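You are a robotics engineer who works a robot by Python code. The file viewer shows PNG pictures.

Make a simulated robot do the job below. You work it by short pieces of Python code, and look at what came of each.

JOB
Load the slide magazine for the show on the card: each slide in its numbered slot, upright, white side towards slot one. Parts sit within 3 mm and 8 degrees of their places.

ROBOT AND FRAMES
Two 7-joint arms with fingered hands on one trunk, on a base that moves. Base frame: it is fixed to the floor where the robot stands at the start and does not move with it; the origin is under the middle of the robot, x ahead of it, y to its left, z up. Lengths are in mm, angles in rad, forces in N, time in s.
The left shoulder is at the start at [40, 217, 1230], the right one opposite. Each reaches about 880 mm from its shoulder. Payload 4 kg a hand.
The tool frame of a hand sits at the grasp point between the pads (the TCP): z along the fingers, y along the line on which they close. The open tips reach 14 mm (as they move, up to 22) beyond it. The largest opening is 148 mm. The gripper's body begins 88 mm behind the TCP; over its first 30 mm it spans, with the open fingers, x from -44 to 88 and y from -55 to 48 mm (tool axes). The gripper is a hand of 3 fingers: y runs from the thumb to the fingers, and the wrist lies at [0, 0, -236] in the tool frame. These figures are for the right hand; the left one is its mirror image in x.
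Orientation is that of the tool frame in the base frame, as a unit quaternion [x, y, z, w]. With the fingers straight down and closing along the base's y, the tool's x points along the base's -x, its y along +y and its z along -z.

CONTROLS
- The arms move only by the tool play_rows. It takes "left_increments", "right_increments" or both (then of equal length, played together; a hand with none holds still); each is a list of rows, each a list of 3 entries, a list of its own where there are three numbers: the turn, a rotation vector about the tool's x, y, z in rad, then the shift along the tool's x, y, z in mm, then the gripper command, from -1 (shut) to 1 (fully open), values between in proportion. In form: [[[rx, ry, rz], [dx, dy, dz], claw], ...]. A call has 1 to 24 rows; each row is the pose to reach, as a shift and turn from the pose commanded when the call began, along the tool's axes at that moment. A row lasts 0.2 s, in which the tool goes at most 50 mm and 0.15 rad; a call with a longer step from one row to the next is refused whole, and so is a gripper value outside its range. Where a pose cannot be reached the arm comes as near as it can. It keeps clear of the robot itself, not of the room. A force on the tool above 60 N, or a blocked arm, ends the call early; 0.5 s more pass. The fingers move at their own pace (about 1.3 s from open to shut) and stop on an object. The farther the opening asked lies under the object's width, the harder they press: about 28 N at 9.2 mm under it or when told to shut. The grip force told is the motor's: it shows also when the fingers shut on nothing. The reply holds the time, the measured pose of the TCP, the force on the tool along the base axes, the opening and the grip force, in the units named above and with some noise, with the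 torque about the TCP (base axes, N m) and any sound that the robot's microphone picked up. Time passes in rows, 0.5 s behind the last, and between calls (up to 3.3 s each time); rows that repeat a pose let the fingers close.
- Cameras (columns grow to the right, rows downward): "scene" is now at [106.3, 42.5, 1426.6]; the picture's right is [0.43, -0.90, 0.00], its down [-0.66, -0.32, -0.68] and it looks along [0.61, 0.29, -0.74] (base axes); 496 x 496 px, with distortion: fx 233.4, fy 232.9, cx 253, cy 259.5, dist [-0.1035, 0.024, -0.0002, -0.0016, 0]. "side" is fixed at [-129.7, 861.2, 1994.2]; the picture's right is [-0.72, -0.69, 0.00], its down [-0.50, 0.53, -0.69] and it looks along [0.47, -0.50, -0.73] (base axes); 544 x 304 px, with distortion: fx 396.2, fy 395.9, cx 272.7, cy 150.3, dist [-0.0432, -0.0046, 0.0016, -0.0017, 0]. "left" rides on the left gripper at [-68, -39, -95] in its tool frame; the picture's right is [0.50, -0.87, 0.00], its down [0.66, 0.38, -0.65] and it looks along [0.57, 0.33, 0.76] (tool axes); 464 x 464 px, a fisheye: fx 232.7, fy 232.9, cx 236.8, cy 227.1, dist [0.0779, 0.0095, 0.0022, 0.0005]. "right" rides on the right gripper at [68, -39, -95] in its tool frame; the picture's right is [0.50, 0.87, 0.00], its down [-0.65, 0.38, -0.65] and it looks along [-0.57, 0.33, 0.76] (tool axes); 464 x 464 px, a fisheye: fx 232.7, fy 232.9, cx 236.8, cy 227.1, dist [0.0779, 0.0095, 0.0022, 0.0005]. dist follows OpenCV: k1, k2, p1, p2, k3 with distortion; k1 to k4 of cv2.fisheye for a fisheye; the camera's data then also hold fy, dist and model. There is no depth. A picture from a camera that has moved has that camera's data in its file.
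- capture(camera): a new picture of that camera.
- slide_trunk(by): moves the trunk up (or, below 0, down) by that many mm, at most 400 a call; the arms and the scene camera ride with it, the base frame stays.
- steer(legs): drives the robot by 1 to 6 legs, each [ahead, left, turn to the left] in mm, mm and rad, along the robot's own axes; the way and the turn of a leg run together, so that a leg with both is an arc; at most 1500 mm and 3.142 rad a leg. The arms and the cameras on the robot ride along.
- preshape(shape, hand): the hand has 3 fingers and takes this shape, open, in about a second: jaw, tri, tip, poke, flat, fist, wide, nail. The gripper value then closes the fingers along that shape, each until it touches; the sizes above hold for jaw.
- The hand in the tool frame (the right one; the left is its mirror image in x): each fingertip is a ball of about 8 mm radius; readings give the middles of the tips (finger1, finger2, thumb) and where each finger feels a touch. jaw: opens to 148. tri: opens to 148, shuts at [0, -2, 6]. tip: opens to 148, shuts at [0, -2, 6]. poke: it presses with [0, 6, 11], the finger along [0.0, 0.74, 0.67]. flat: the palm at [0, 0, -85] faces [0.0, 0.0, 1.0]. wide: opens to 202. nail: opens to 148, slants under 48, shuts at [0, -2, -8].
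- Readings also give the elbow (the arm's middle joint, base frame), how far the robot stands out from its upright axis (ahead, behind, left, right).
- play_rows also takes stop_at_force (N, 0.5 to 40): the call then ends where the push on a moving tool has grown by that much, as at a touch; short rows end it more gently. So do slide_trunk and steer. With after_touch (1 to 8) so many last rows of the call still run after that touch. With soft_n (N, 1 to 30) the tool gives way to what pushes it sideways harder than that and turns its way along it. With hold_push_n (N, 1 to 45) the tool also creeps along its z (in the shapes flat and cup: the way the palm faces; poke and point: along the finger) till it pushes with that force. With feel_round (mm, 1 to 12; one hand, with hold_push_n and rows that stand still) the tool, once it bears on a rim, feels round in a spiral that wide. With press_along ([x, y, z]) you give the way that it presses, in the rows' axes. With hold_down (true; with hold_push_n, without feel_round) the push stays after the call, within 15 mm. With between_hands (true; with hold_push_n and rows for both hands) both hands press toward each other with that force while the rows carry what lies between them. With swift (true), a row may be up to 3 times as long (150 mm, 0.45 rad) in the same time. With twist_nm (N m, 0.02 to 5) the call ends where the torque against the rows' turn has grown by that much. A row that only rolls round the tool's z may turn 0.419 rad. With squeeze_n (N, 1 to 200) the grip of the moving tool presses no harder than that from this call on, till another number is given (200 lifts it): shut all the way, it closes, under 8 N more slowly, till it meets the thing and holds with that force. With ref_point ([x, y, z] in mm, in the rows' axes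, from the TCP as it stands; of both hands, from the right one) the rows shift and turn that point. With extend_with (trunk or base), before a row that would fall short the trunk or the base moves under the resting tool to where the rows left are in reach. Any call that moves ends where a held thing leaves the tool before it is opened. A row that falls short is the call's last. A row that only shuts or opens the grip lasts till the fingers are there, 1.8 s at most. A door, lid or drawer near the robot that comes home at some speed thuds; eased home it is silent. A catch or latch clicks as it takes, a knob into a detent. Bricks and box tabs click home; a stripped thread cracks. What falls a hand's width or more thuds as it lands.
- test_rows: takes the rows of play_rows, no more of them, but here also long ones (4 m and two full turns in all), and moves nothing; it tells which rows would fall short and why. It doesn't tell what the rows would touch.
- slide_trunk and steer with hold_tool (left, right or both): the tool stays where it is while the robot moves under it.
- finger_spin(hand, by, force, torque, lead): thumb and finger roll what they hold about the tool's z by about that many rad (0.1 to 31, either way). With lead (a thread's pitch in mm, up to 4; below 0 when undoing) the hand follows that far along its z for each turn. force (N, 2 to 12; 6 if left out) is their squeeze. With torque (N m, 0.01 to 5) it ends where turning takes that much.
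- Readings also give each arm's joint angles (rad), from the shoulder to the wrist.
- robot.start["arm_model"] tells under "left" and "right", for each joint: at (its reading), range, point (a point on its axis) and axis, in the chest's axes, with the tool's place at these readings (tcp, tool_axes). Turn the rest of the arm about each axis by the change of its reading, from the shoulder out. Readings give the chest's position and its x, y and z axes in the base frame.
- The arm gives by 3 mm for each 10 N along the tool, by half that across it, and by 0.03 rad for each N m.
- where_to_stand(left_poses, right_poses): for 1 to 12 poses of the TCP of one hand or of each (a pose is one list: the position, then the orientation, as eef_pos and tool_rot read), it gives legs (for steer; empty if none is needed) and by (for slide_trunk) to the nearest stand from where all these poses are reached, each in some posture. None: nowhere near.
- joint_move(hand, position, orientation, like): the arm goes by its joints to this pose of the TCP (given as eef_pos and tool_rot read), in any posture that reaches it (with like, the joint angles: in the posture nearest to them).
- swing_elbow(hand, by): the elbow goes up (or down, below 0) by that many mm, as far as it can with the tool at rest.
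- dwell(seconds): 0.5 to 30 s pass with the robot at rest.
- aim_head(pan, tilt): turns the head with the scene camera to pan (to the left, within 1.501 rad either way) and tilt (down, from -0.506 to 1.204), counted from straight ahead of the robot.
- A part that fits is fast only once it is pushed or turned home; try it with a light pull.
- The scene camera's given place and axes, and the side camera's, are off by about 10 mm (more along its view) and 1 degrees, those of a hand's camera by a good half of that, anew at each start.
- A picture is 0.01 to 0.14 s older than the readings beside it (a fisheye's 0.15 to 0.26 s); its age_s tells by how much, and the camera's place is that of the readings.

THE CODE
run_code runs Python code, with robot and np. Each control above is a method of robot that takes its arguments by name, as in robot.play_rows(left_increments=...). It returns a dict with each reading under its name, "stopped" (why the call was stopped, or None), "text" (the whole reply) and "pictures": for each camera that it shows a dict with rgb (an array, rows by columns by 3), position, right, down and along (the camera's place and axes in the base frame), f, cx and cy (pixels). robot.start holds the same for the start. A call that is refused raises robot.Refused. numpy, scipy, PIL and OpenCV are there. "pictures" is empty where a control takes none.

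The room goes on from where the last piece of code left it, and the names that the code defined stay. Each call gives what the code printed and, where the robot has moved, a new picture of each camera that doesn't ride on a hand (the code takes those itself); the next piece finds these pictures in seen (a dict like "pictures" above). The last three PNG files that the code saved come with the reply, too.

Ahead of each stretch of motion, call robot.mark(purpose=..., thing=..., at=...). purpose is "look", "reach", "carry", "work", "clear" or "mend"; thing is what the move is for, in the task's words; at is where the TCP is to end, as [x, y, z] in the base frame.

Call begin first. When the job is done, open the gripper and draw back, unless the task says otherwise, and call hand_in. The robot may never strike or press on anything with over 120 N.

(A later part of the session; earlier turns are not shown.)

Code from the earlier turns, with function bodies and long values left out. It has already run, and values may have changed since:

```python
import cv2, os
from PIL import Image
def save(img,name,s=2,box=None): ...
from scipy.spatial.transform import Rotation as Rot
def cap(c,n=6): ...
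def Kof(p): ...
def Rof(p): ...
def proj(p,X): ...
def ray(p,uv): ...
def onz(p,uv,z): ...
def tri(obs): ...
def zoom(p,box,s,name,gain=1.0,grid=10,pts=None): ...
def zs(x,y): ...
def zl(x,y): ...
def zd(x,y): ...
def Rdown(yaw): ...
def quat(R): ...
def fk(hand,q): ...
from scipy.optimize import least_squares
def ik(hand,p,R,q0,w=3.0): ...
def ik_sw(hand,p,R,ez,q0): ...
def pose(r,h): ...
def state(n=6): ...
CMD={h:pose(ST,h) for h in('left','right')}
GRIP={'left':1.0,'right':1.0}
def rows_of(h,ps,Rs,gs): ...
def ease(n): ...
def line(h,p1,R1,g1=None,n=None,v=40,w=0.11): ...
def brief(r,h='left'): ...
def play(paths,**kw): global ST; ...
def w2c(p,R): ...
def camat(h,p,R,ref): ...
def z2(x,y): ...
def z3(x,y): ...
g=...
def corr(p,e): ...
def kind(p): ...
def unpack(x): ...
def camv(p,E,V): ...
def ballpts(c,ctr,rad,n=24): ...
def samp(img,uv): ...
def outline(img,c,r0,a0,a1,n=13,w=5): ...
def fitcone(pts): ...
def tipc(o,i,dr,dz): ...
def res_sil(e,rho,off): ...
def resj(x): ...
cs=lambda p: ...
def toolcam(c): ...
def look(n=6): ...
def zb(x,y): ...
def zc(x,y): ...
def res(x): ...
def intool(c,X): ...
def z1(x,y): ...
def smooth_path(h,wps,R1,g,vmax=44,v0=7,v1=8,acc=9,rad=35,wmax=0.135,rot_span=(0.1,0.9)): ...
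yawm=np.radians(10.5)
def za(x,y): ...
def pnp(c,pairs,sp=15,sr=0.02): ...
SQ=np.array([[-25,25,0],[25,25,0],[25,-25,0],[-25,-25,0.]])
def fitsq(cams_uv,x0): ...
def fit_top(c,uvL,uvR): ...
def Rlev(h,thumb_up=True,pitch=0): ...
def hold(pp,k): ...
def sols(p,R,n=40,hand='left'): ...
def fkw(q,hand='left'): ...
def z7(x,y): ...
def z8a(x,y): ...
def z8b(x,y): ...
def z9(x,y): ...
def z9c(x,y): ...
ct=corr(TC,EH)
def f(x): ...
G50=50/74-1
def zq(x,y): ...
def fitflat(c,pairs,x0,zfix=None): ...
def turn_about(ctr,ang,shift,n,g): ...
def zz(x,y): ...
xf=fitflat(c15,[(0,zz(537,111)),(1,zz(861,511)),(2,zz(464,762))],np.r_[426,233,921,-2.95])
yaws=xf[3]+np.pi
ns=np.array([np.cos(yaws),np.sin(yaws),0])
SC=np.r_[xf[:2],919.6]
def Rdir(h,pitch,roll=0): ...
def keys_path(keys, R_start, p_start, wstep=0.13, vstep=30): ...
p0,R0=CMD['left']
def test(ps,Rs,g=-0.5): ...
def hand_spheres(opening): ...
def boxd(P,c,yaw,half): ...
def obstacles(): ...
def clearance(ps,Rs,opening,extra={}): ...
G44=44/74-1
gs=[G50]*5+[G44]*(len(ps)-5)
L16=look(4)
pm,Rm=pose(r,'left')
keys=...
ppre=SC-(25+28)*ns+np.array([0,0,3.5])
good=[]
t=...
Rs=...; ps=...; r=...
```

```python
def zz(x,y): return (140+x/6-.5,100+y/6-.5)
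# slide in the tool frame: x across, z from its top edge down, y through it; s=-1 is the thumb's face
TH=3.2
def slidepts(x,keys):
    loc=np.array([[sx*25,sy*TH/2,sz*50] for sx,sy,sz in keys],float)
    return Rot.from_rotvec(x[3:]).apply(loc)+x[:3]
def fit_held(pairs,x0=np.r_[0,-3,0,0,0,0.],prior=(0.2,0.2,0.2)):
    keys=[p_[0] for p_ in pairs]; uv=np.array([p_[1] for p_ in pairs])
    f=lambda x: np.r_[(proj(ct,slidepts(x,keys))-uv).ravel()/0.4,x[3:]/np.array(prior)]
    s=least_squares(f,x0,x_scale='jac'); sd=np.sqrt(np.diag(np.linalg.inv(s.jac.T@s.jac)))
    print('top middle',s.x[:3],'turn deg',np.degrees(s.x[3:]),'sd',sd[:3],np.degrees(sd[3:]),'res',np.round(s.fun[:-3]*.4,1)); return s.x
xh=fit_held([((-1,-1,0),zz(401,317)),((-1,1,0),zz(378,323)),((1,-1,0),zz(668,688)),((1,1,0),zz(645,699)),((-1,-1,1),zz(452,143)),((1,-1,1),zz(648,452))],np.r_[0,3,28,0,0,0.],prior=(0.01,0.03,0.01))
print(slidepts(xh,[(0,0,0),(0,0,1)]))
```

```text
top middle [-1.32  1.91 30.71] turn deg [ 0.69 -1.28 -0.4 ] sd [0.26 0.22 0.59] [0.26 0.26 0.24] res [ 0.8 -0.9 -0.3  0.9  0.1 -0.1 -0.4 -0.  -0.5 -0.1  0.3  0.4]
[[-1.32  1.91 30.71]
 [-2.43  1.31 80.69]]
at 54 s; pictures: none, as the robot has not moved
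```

```python
p0,R0=CMD['left']
d=np.array([-1.3,5.0,33.5]); G30=30/74-1
ps=[p0+R0@np.array([d[0]*min(1,2*t),d[1]*min(1,2*t),d[2]*t]) for t in ease(6)]
gs=[G44]*2+[G44+(G30-G44)*t for t in (.25,.5,.75,1)]
ps+=[ps[-1]]*4; gs+=[G30,-0.85,-1,-1]; Rs=[R0]*len(ps)
t=test(ps,Rs); print(t); assert t.startswith('every')
robot.mark(purpose='mend',thing='fallen Orchard slide, level pinch on its title edge',at=ps[-1].tolist())
r=play({'left':(ps,Rs,gs)},squeeze_n=3.5)
L18=look(6)
zoom(L18,(170,110,300,280),7,'b.png',1.4,10)
```

```text
every row is in reach
t 59.6 stop None pos [407.5 229.9 918. ] err [-0.21  0.21 -0.1 ] roterr deg [-0.14  0.22 -0.  ] F [-1.7, -0.7, -0.1] open 6.8 ff 3.5
  tips [[-4.5, 4.6, 4.7], [8.5, 4.7, 4.5], [-0.1, -12.6, 4.6]] q [-0.674, -0.103, 0.075, 2.334, -2.327, 0.152, -0.92] elbow [-91.6, 99.1, 924.1]
   ['left_mean force: [-0.49, -0.03, -0.15]', 'left_touch: [[-2.6, -0.7, 4.6], -, [-0.8, -6.0, 4.9]]', "left joints allow a turn about the tool's z of: [2.618, 0.0]"]
cam-tool [408.97 227.48 918.5 ] err [ 1.26 -2.21  0.4 ] rot [-0.1   0.25  0.01]
at 60 s; pictures: scene, side, b.png
```

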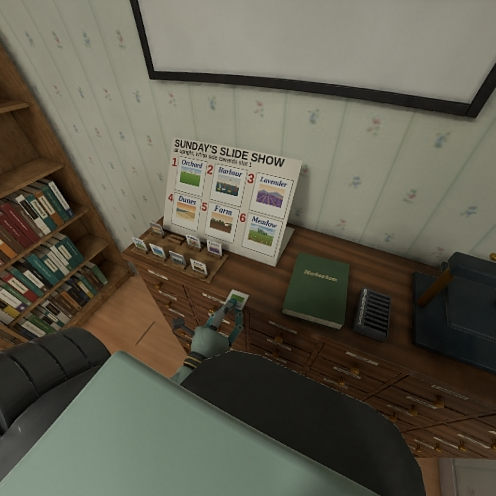

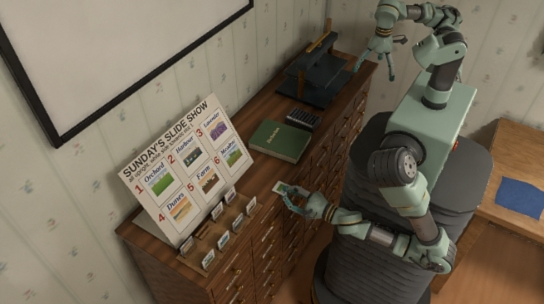

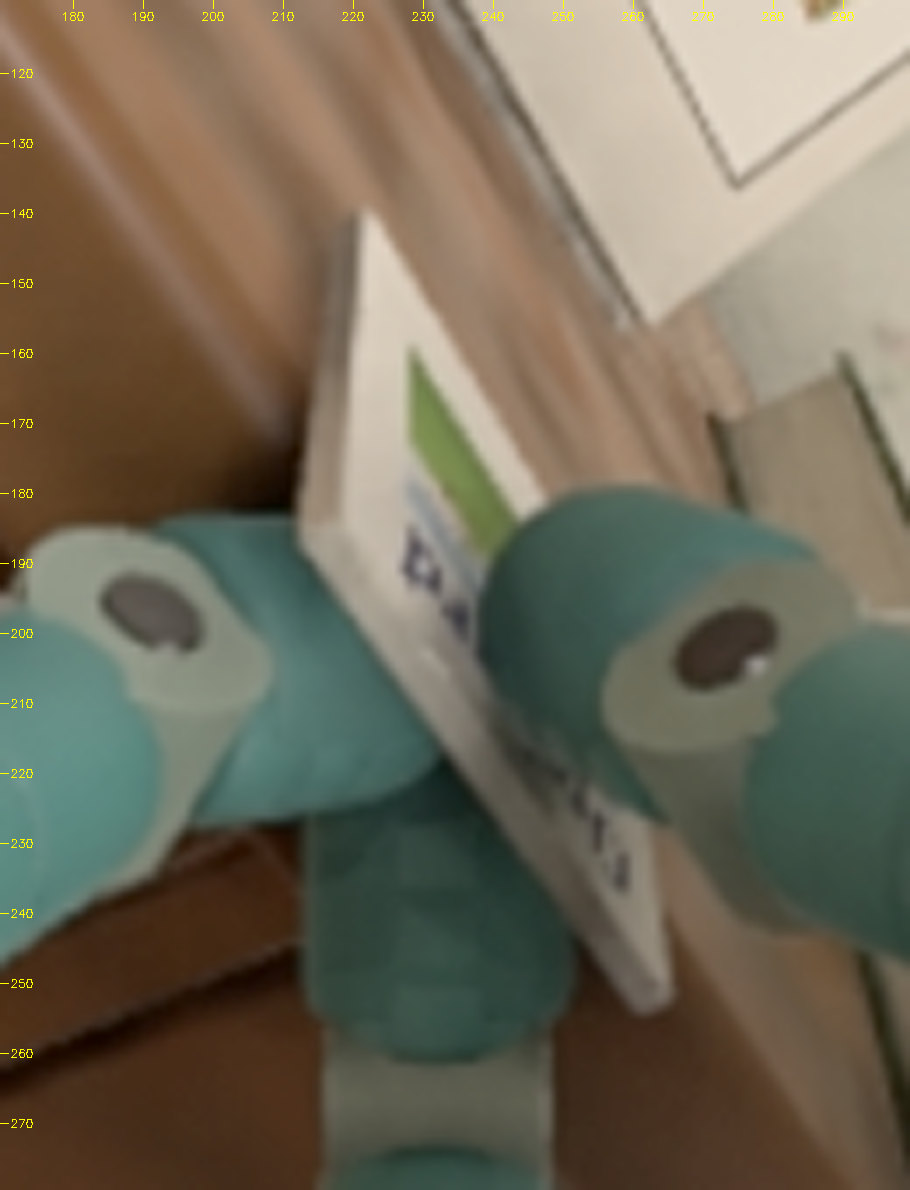

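```python
def zz(x,y): return (170+x/7-.5,110+y/7-.5)
xh=fit_held([((-1,-1,0),zz(343,533)),((-1,1,0),zz(299,541)),((1,-1,0),zz(675,1000)),((1,1,0),zz(645,1016)),((-1,-1,1),zz(364,203))],np.r_[0,-4,-3,0,0,0.])
p0,R0=CMD['left']
ps=[p0+R0@np.array([0,0,-8*t]) for t in ease(4)]
r=play({'left':hold((ps,[R0]*4,[-1]*4),3)})
L19=look(6)
i1=zoom(L18,(190,120,280,270),7,None,1.4,10); i2=zoom(L19,(190,120,280,270),7,None,1.4,10)
Image.fromarray(np.hstack([i1,i2])).save('b.png')
```

```text
top middle [ 3.43 -4.13 -2.3 ] turn deg [-0.04 -3.01  1.17] sd [0.24 0.17 0.41] [0.32 0.26 0.25] res [ 0.1 -1.  -0.1  1.   0.5  0.1 -0.6 -0.2  0.1  0. ]
t 61.1 stop None pos [399.9 228.3 918.2] err [0.03 0.23 0.1 ] roterr deg [-0.14  0.22 -0.  ] F [0.5, -0.7, -0.3] open 6.8 ff 4.0
  tips [[-4.5, 4.6, 4.7], [8.5, 4.7, 4.5], [-0.1, -12.6, 4.6]] q [-0.698, -0.087, 0.065, 2.339, -2.309, 0.122, -0.916] elbow [-99.7, 107.6, 933.1]
   ['left_mean force: [-0.31, -0.11, -0.18]', 'left_touch: [[-1.5, 0.4, 5.3], -, [0.8, -6.5, 4.7]]', "left joints allow a turn about the tool's z of: [2.618, -0.349]"]
cam-tool [399.79 228.07 918.74] err [-0.09  0.    0.64] rot [0.05 0.22 0.  ]
at 61 s; pictures: scene, side, b.png
```

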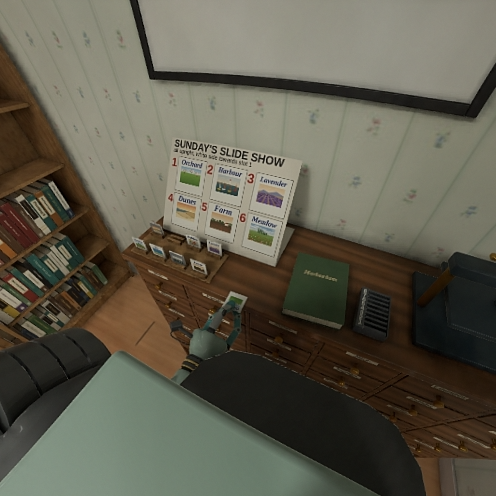

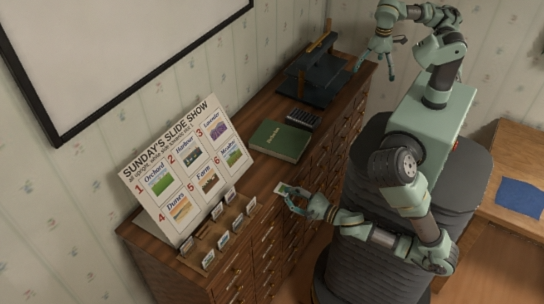

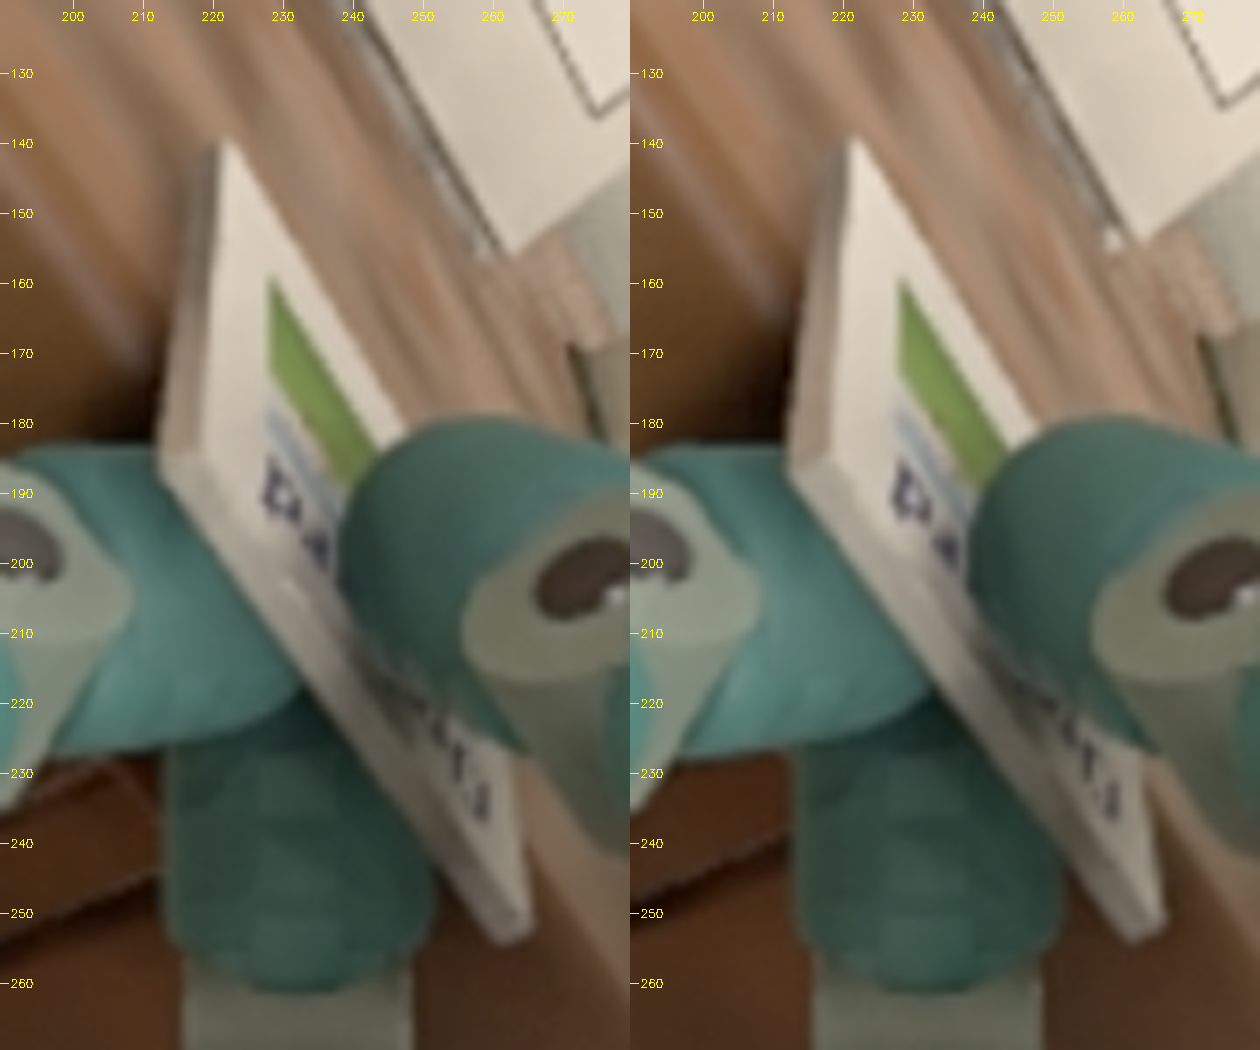

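```python
p0,R0=CMD['left']; G11=11.5/74-1
ps=[p0,p0,p0]+[p0+R0@np.array([0,-0.4*t,7.0*t]) for t in ease(4)]; gs=[G11]*7
ps+=[ps[-1]]*4; gs+=[G11,-1,-1,-1]
r=play({'left':(ps,[R0]*len(ps),gs)},squeeze_n=4)
L20=look(6)
zoom(L20,(170,110,300,290),7,'b.png',1.4,10)
```

```text
t 64.4 stop None pos [406.7 229.9 919.3] err [-0.03  0.41  0.8 ] roterr deg [-0.14  0.22 -0.  ] F [-0.2, 0.9, 0.5] open 3.0 ff 4.4
  tips [[-7.3, 4.3, 6.0], [7.2, 4.6, 5.4], [-0.2, -11.7, 6.4]] q [-0.675, -0.103, 0.079, 2.335, -2.321, 0.154, -0.922] elbow [-93.9, 98.2, 926.8]
   ['left_mean force: [-0.76, 0.03, -0.09]', 'left_touch: [[-4.2, 0.1, 6.4], [4.7, 1.6, 5.2], [-1.0, -4.3, 5.5]]', "left joints allow a turn about the tool's z of: [2.618, 0.0]"]
cam-tool [407.25 230.23 918.83] err [0.52 0.75 0.33] rot [0.   0.2  0.06]
at 64 s; pictures: scene, side, b.png
```

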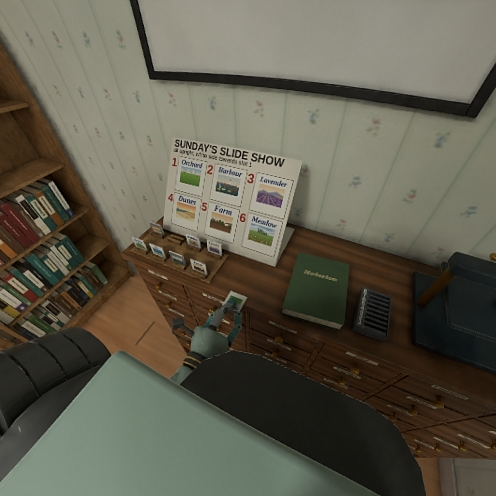

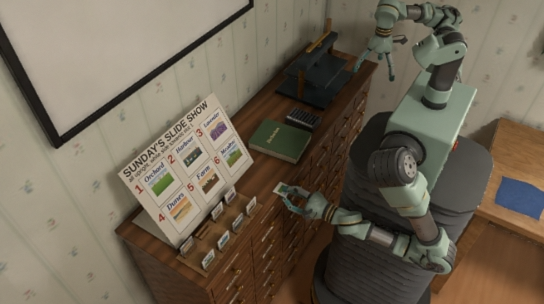

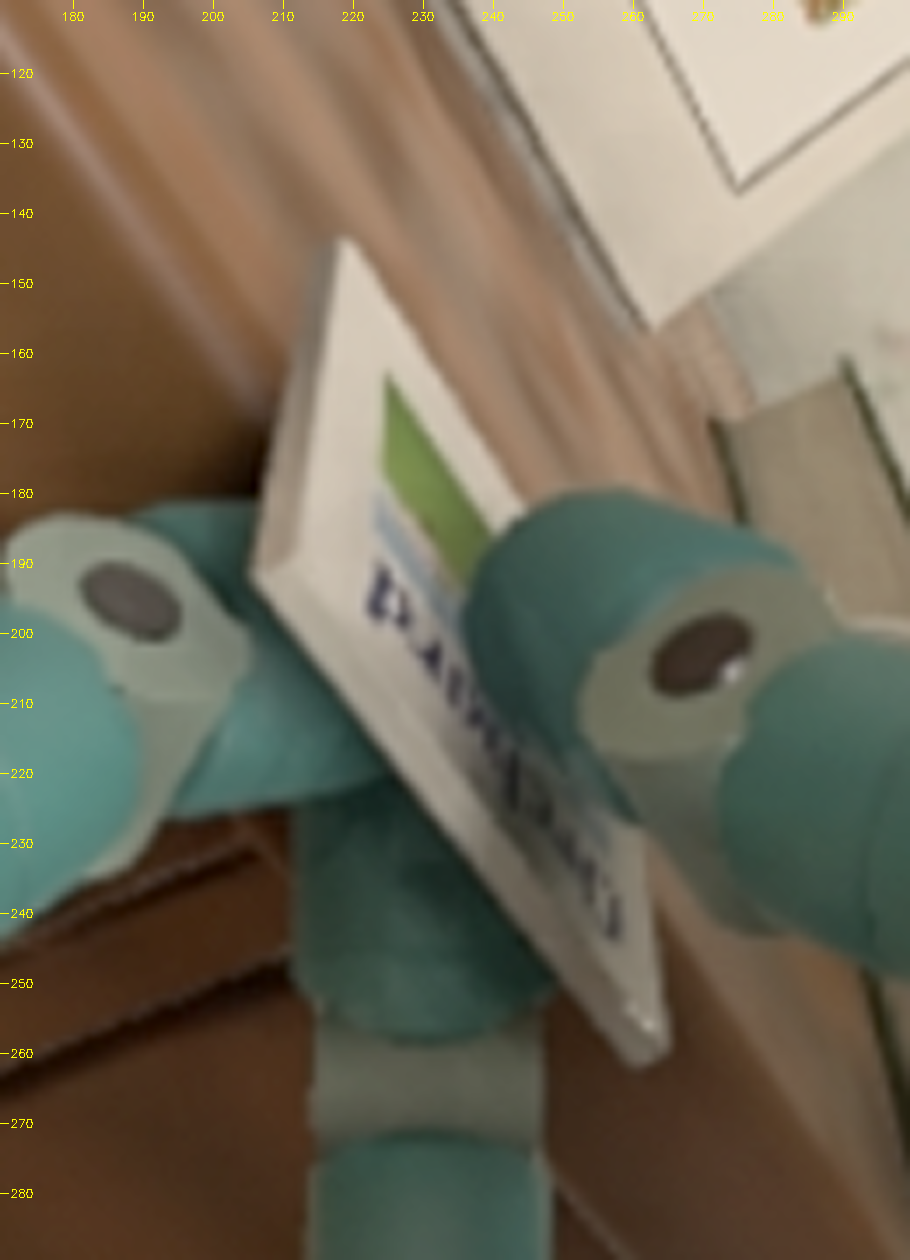

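```python
xh20=fit_held([((-1,-1,0),zz(295,562)),((-1,1,0),zz(250,571)),((1,-1,0),zz(671,1048)),((1,1,0),zz(640,1068)),((-1,-1,1),zz(346,230))],np.r_[0,-4,-8,0,0,0.])
p0,R0=CMD['left']; RAm=Rdown(yawm)
def slide_clear(ps,Rs,xh):
    pts=slidepts(xh,[(a,0,b) for a in(-1,0,1) for b in(0,.5,1)]); out={}
    for i,(p,R) in enumerate(zip(ps,Rs)):
        P=p+pts@R.T
        for k_,(c,y,h) in obstacles().items():
            d=boxd(P,c,y,h).min()
            if d<out.get(k_,(1e9,))[0]: out[k_]=(round(d),i)
    return {k_:v for k_,v in out.items() if v[0]<45}
ph=np.array([537,-83,1025.])
opts={}
for nm,keys in {
 'a':[(p0+[-2,0,22],Rdir(4,0)),(np.array([432,232,975.]),Rdir(-18,3)),(np.array([470,225,1005.]),Rdir(-48,28)),(np.array([492,170,1020.]),Rdir(-85,65)),(np.array([515,50,1030.]),Rdir(-130,88)),(ph,RAm)],
 'b':[(p0+[-2,0,22],Rdir(2,0)),(np.array([428,235,972.]),Rdir(-25,2)),(np.array([460,235,1005.]),Rdir(-55,25)),(np.array([485,200,1020.]),Rdir(-80,62)),(np.array([515,70,1030.]),Rdir(-125,88)),(ph,RAm)],
 'c':[(p0+[-2,0,22],Rdir(4,0)),(np.array([440,232,978.]),Rdir(-15,5)),(np.array([485,225,1005.]),Rdir(-40,35)),(np.array([500,170,1020.]),Rdir(-80,70)),(np.array([515,50,1030.]),Rdir(-130,88)),(ph,RAm)]}.items():
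    ps,Rs=keys_path(keys,R0,p0,vstep=30,wstep=0.125); opts[nm]=(ps,Rs)
    print(nm,len(ps),test(ps[:24],Rs[:24],-1),'|',test(ps[1::2]+[ps[-1]],Rs[1::2]+[Rs[-1]],-1))
    print('   ',clearance([p0]+ps,[R0]+Rs,3),clearance(ps[1:],Rs[1:],3),slide_clear(ps,Rs,xh20))
```

```text
top middle [ 1.61 -3.19 -7.76] turn deg [ 0.27 -0.79 -0.63] sd [0.23 0.17 0.37] [0.32 0.26 0.25] res [ 0.1 -1.1 -0.1  1.1  0.5  0.4 -0.6 -0.4  0.   0. ]
a 30 every row is in reach | left hand would fall short: row 15 (row 15: joint 5 at its end (1 is at the shoulder); short by 41.0 mm and 4.782 rad; another posture of the arm reaches the last pose; with extend_with the robot looks for a place from which the rows are in reach)
    {'cabinet': (-1, 0), 'F4': (37, 7)} {'cabinet': (19, 0), 'F4': (37, 5)} {'cabinet': (24, 0), 'book': (33, 18)}
b 31 left hand would fall short: row 10, 11, 12, 13, 14, 15, 16, 17, 18, 19, 20, 21, 22, 23, 24 (row 10: joint 5 at its end (1 is at the shoulder); short by 7.0 mm and 0.105 rad; another posture of the arm reaches the last pose; with extend_with the robot looks for a place from which the rows are in reach) | left hand would fall short: row 5, 6, 7, 8, 9, 10, 11, 12, 13, 14, 15, 16 (row 5: joint 5 at its end (1 is at the shoulder); short by 7.0 mm and 0.105 rad; another posture of the arm reaches the last pose; with extend_with the robot looks for a place from which the rows are in reach)
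    {'cabinet': (-1, 0), 'F4': (26, 8)} {'cabinet': (14, 0), 'F4': (26, 6)} {'cabinet': (21, 0), 'book': (34, 28)}
c 30 every row is in reach | left hand would fall short: row 15 (row 15: joint 5 at its end (1 is at the shoulder); short by 42.0 mm and 4.782 rad; another posture of the arm reaches the last pose; with extend_with the robot looks for a place from which the rows are in reach)
    {'cabinet': (-1, 0), 'F4': (43, 6)} {'cabinet': (20, 0), 'F4': (43, 4)} {'cabinet': (24, 0), 'book': (32, 18)}
at 64 s; pictures: scene, side
```

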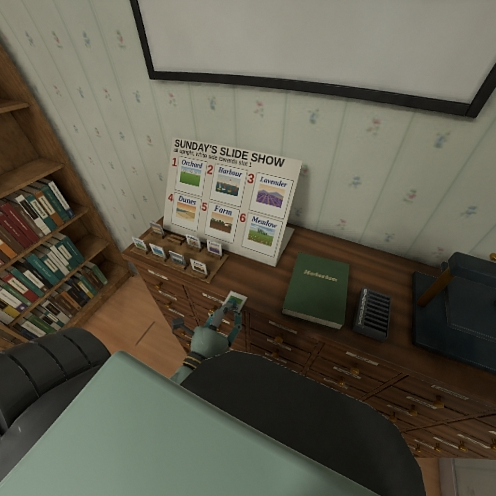

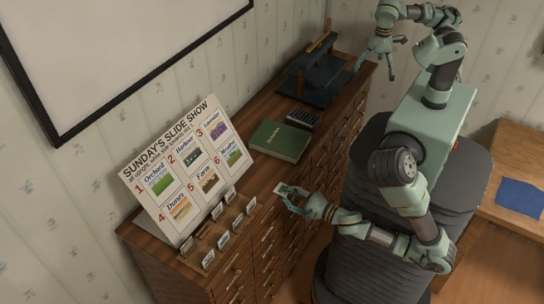

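```python
keys=[(p0+[-2,0,24],Rdir(4,0)),(np.array([440,232,978.]),Rdir(-15,5)),(np.array([485,225,1005.]),Rdir(-40,35)),(np.array([500,185,1012.]),Rdir(-75,70))]
pstart=p0+[-1,0,8]
ps,Rs=keys_path(keys,R0,pstart,vstep=16,wstep=0.11)
ps=[p0+[-0.5,0,3],pstart]+ps; Rs=[R0,R0]+Rs
pp=hold((ps,Rs,[-1]*len(ps)),1)
t=test(pp[0],pp[1],-1); print(len(pp[0]),t,clearance(ps[2:],Rs[2:],3),slide_clear(ps[2:],Rs[2:],xh20))
assert t.startswith('every') and len(pp[0])<=24
robot.mark(purpose='carry',thing='Orchard slide to slot 1',at=[537,-83,980])
r=play({'left':pp})
L21=look(6)
i1=zoom(L20,(190,120,280,280),7,None,1.4,10); i2=zoom(L21,(190,120,280,280),7,None,1.4,10)
Image.fromarray(np.hstack([i1,i2])).save('b.png')
```

```text
22 every row is in reach {'cabinet': (8, 0), 'F4': (43, 6)} {'cabinet': (25, 0), 'book': (42, 18)}
t 70.3 stop None pos [ 500.6  184.  1011.5] err [ 0.6 -1.  -0.5] roterr deg [-0.1  -0.04  0.06] F [-0.7, -0.6, -0.1] open 2.9 ff 4.2
  tips [[-7.3, 4.3, 6.0], [5.3, 4.8, 5.3], [-0.2, -11.7, 6.4]] q [1.122, 0.806, -0.934, 2.084, -2.26, 2.014, -0.981] elbow [305.8, 459.9, 1128.9]
   ['left_touch: [[-3.6, 0.5, 5.7], [3.4, 0.4, 6.0], [0.0, -4.5, 5.4]]', "left joints allow a turn about the tool's z of: [2.094, -4.363]"]
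cam-tool [ 499.2   183.85 1010.79] err [-0.8  -1.15 -1.21] rot [-0.13  0.07  0.05]
at 70 s; pictures: scene, side, b.png
```

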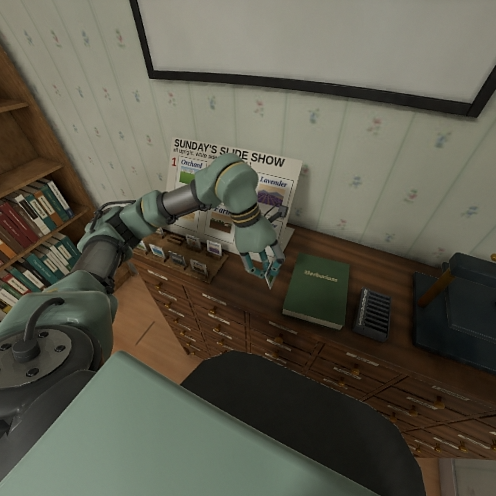

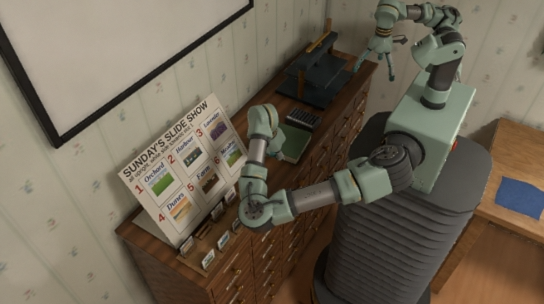

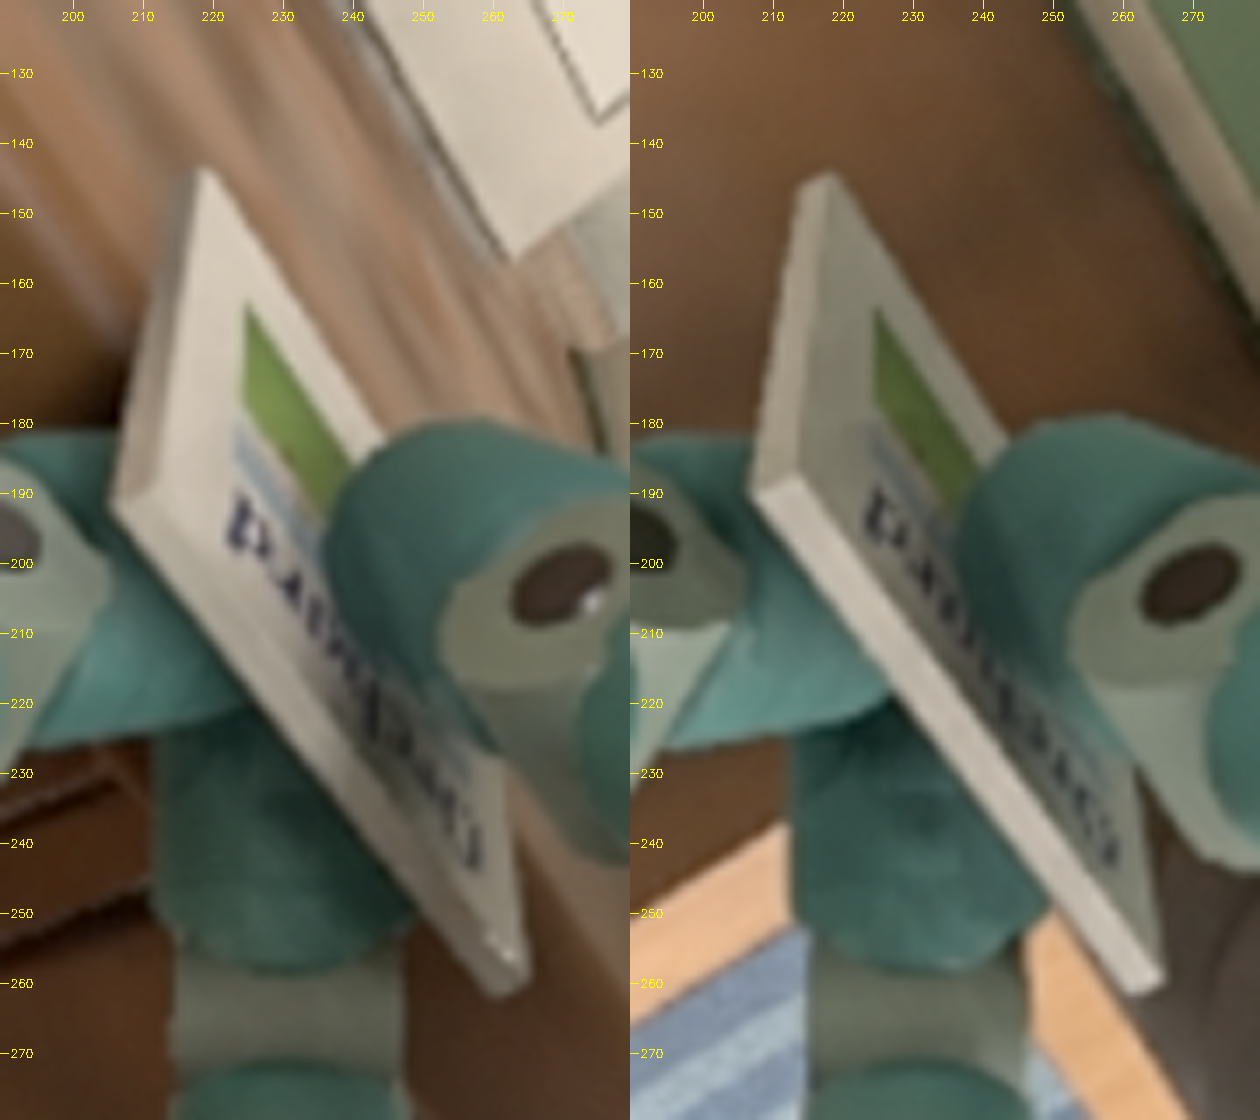

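```python
p0,R0=CMD['left']; ph=np.array([537,-83,1022.])
ps,Rs=keys_path([(np.array([518,50,1026.]),Rdir(-125,86)),(ph,RAm)],R0,p0,vstep=24,wstep=0.115)
pp=hold((ps,Rs,[-1]*len(ps)),2)
t=test(pp[0],pp[1],-1); print(len(pp[0]),t,clearance(ps,Rs,3),slide_clear(ps,Rs,xh20))
assert t.startswith('every') and len(pp[0])<=24
r=play({'left':pp})
L22=look(8); L22cmd=CMD['left']
zoom(L22,(0,0,464,464),2,'a.png',1.3,0)
zoom(L22,(170,20,400,280),4,'b.png',1.7,10)
```

```text
17 every row is in reach {} {'book': (28, 2)}
t 74.0 stop None pos [ 537.2  -82.1 1022.1] err [0.2 0.9 0.1] roterr deg [-0.23 -0.1  -0.04] F [0.6, 0.4, -0.4] open 2.9 ff 3.7
  tips [[-6.2, 5.1, 5.9], [5.3, 4.8, 5.3], [-0.2, -11.7, 6.4]] q [1.6, -0.038, -1.499, 1.588, -2.206, 2.004, -2.175] elbow [468.3, 191.1, 1241.3]
   ['left_mean force: [-0.01, -0.74, -0.63]', 'left_touch: [[-2.6, 1.1, 6.0], [3.1, 0.2, 5.9], [0.3, -5.4, 5.7]]', "left joints allow a turn about the tool's z of: [0.873, -5.585]"]
cam-tool [ 536.63  -82.09 1022.71] err [-0.37  0.91  0.71] rot [-0.27  0.11 -0.08]
at 74 s; pictures: scene, side, a.png, b.png
```

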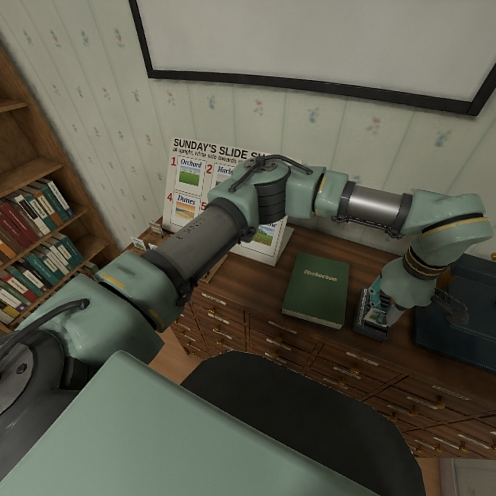

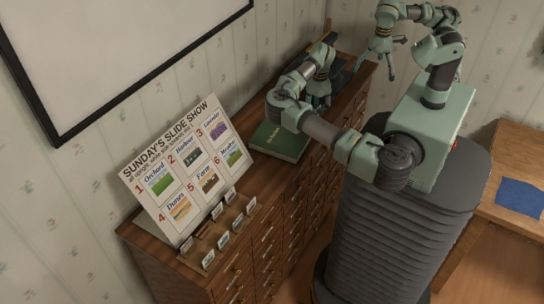

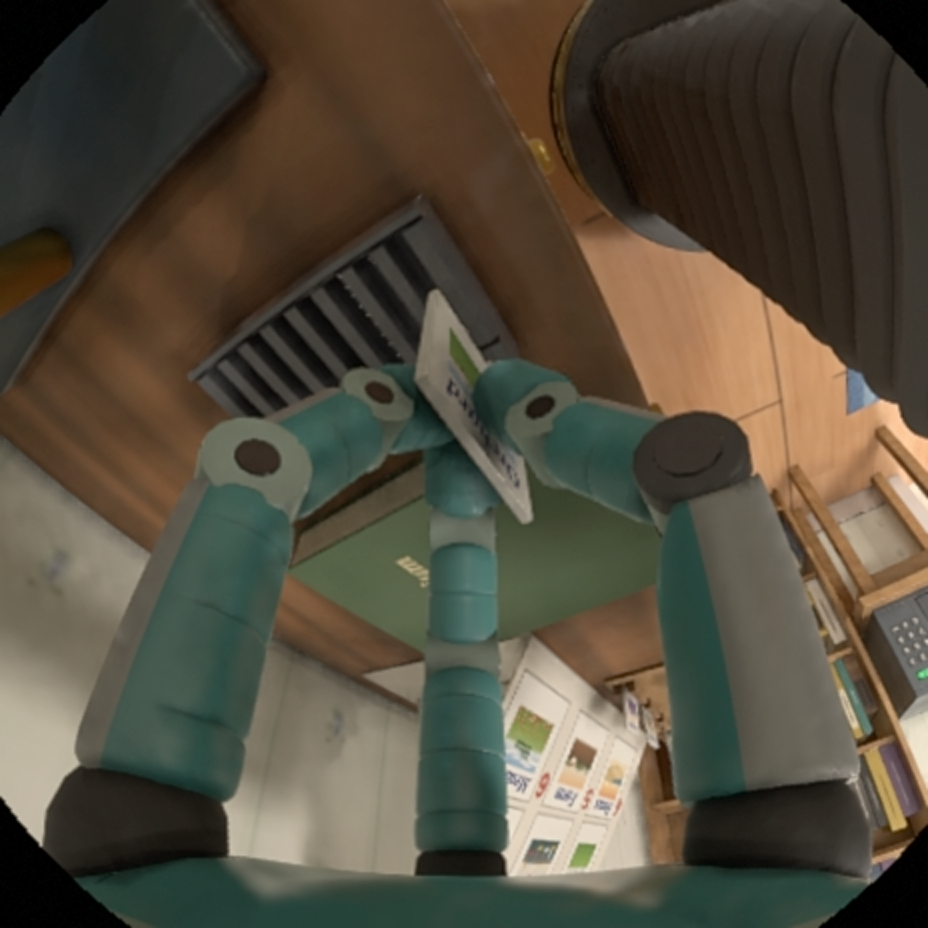

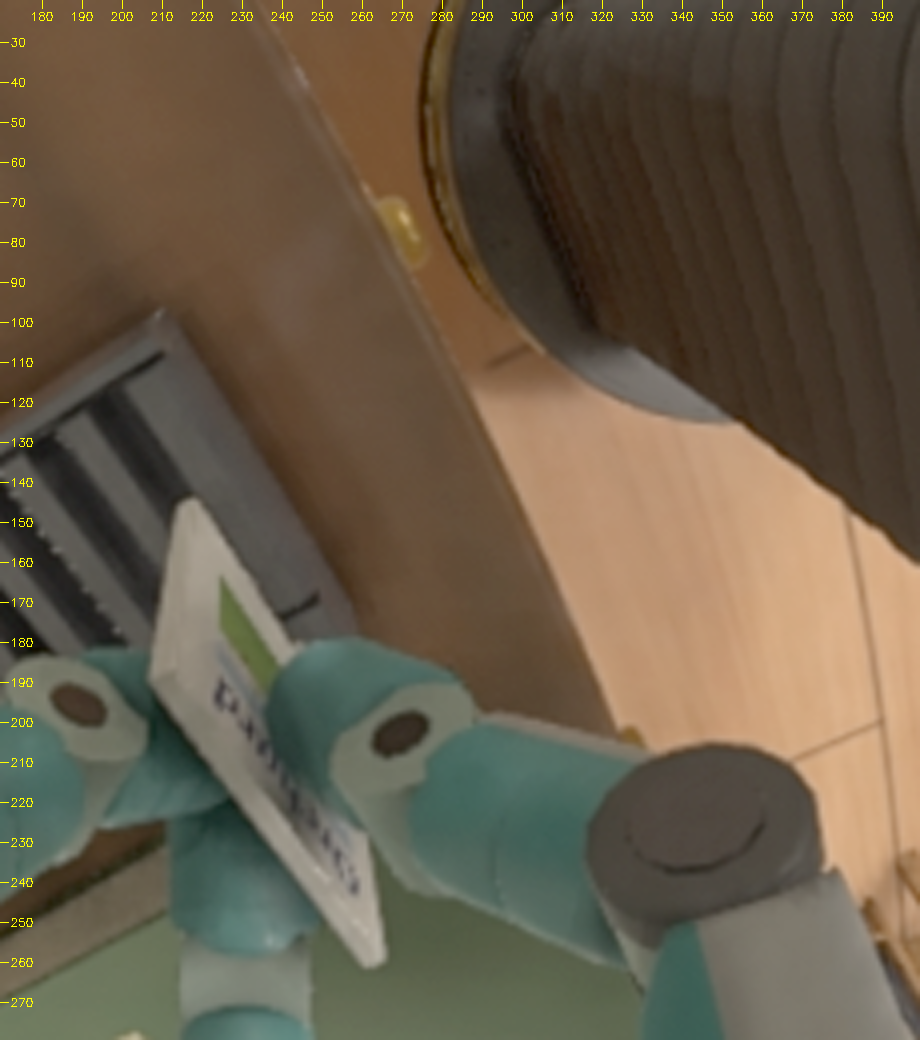

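```python
L22=look(16)
zoom(L22,(85,85,275,220),7,'a.png',2.0,10)
R22=cap('right',12); zoom(R22,(230,235,350,345),9,'b.png',2.0,10)
```

```text
cam-tool [ 536.63  -82.09 1022.71] err [-0.37  0.91  0.71] rot [-0.27  0.11 -0.08]
at 74 s; pictures: a.png, b.png
```

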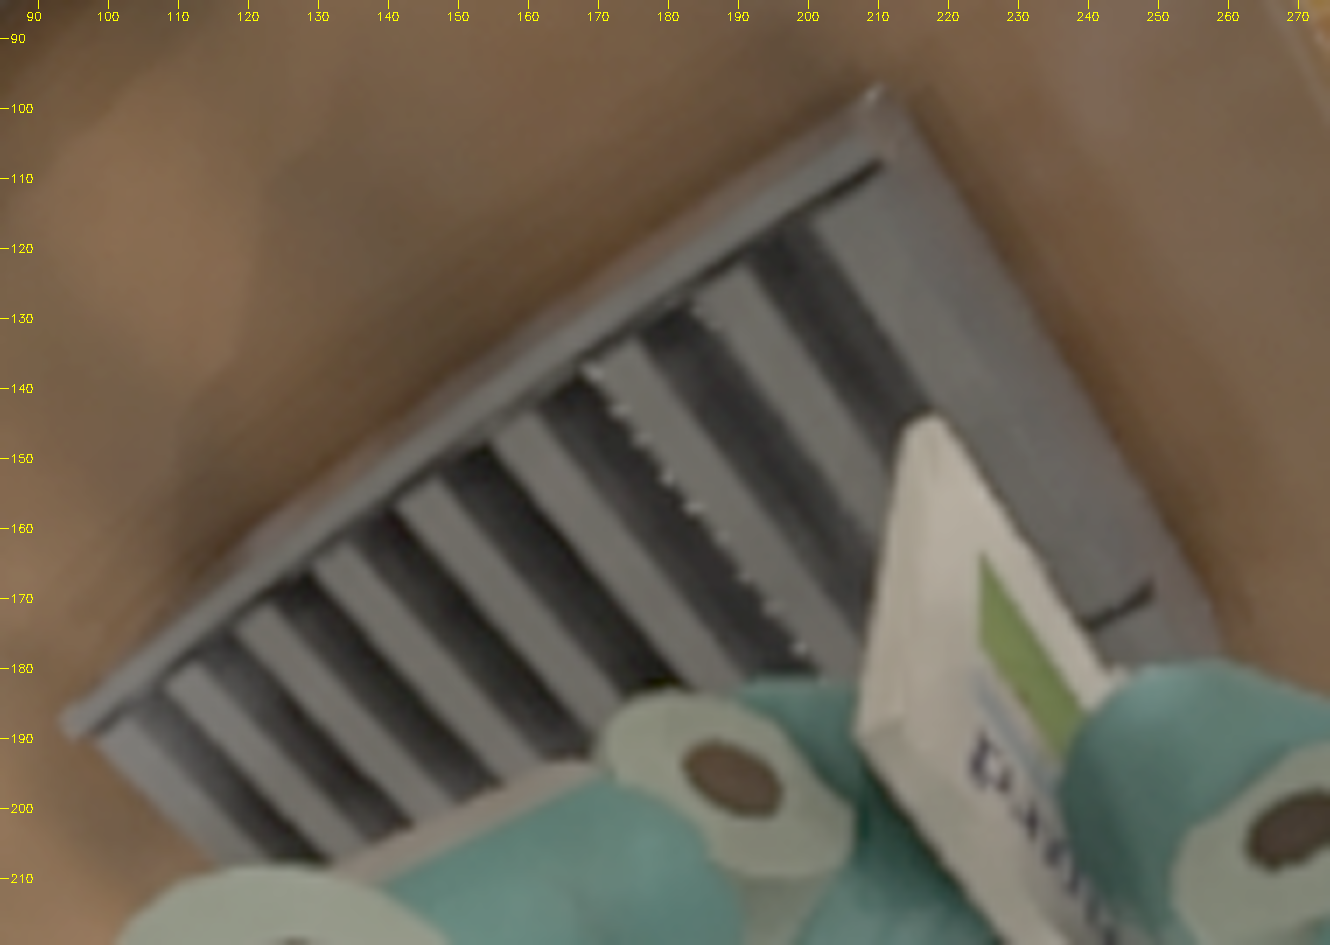

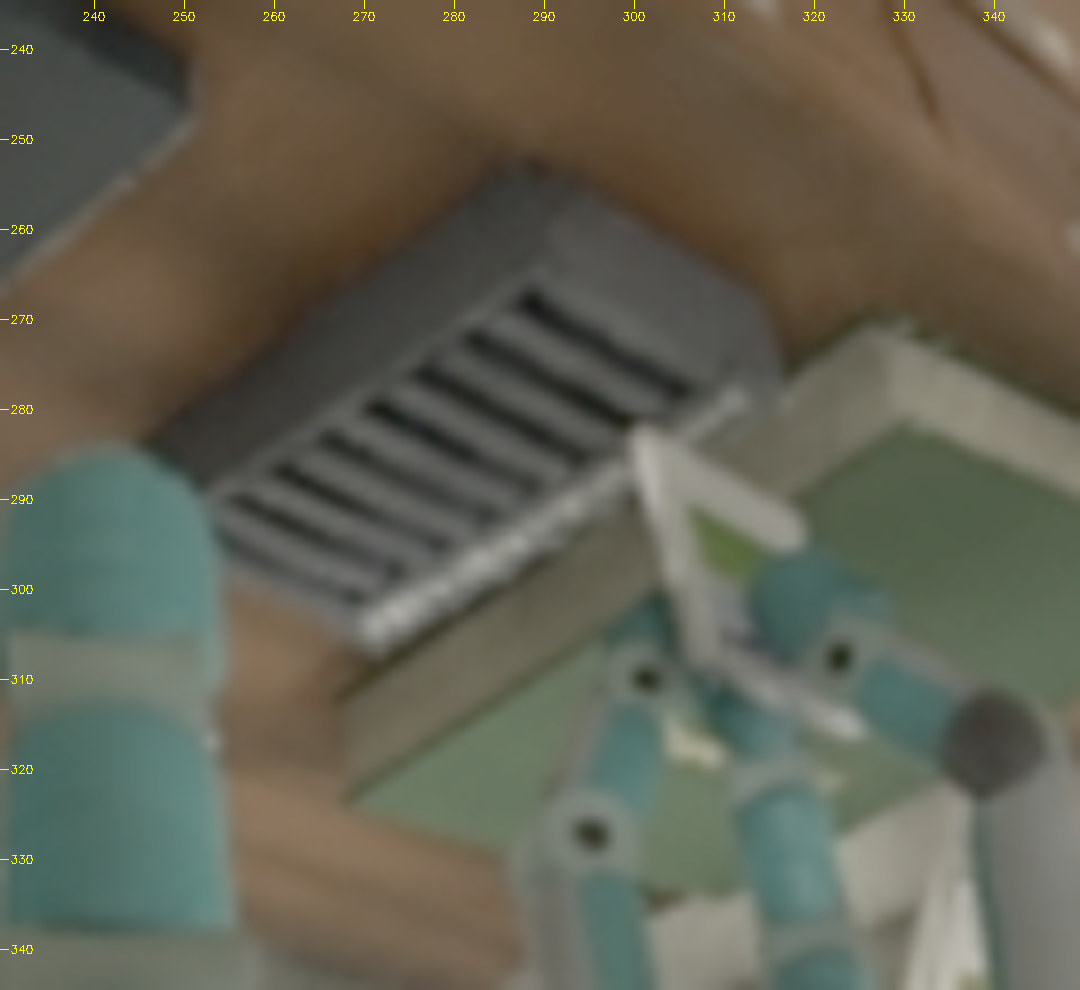

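```python
def ortho(c,org,yaw,z,a=(-25,125),b=(-40,50),s=8,gain=2.0,name=None):
    n_=np.array([np.cos(yaw),np.sin(yaw),0]); l_=np.array([-n_[1],n_[0],0])
    A=np.arange(a[0],a[1],1/s); B=np.arange(b[1],b[0],-1/s); AA,BB=np.meshgrid(A,B)
    X=np.r_[org[:2],z]+AA[...,None]*n_+BB[...,None]*l_
    uv=proj(c,X.reshape(-1,3)).reshape(*AA.shape,2).astype(np.float32)
    im=cv2.remap(c['rgb'],uv[...,0],uv[...,1],cv2.INTER_CUBIC); raw=im.copy()
    im=np.ascontiguousarray(np.clip(255*(im/255.)**(1/gain),0,255).astype(np.uint8))
    for v in range(int(np.ceil(a[0]/5))*5,int(a[1]),5):
        x=int((v-a[0])*s); cv2.line(im,(x,0),(x,8),(255,255,0),1)
        if v%10==0: cv2.putText(im,str(v),(x-8,20),0,.4,(255,255,0),1)
    for v in range(int(np.ceil(b[0]/5))*5,int(b[1]),5):
        y=int((b[1]-v)*s); cv2.line(im,(0,y),(8,y),(255,255,0),1); cv2.putText(im,str(v),(10,y+4),0,.4,(255,255,0),1)
    if name: Image.fromarray(im).save(name)
    return raw,A,B,im
c22=cs(L22)
raw,A,B,im=ortho(c22,np.array([540,-82.]),yawm,945,name='a.png')
import matplotlib; matplotlib.use('Agg'); import matplotlib.pyplot as plt
g=raw.astype(float).mean(2)
fig,ax=plt.subplots(2,1,figsize=(14,7))
for b0 in(-22,-12,-2): ax[0].plot(A,g[np.abs(B-b0)<3].mean(0),label=str(b0))
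ax[0].legend(); ax[0].grid(); ax[0].set_xticks(range(-25,125,5)); ax[0].set_ylim(0,100)
for a0 in(-8,8,53,98): ax[1].plot(B,g[:,np.abs(A-a0)<1].mean(1),label=str(a0))
ax[1].legend(); ax[1].grid(); ax[1].set_xticks(range(-40,50,5)); ax[1].set_ylim(0,100); plt.savefig('b.png'); plt.close()
```

```text
Traceback (most recent call last):
  File "code60", line 18, in <module>
    import matplotlib; matplotlib.use('Agg'); import matplotlib.pyplot as plt
    ^^^^^^^^^^^^^^^^^
ModuleNotFoundError: No module named 'matplotlib'
at 74 s; pictures: a.png
```

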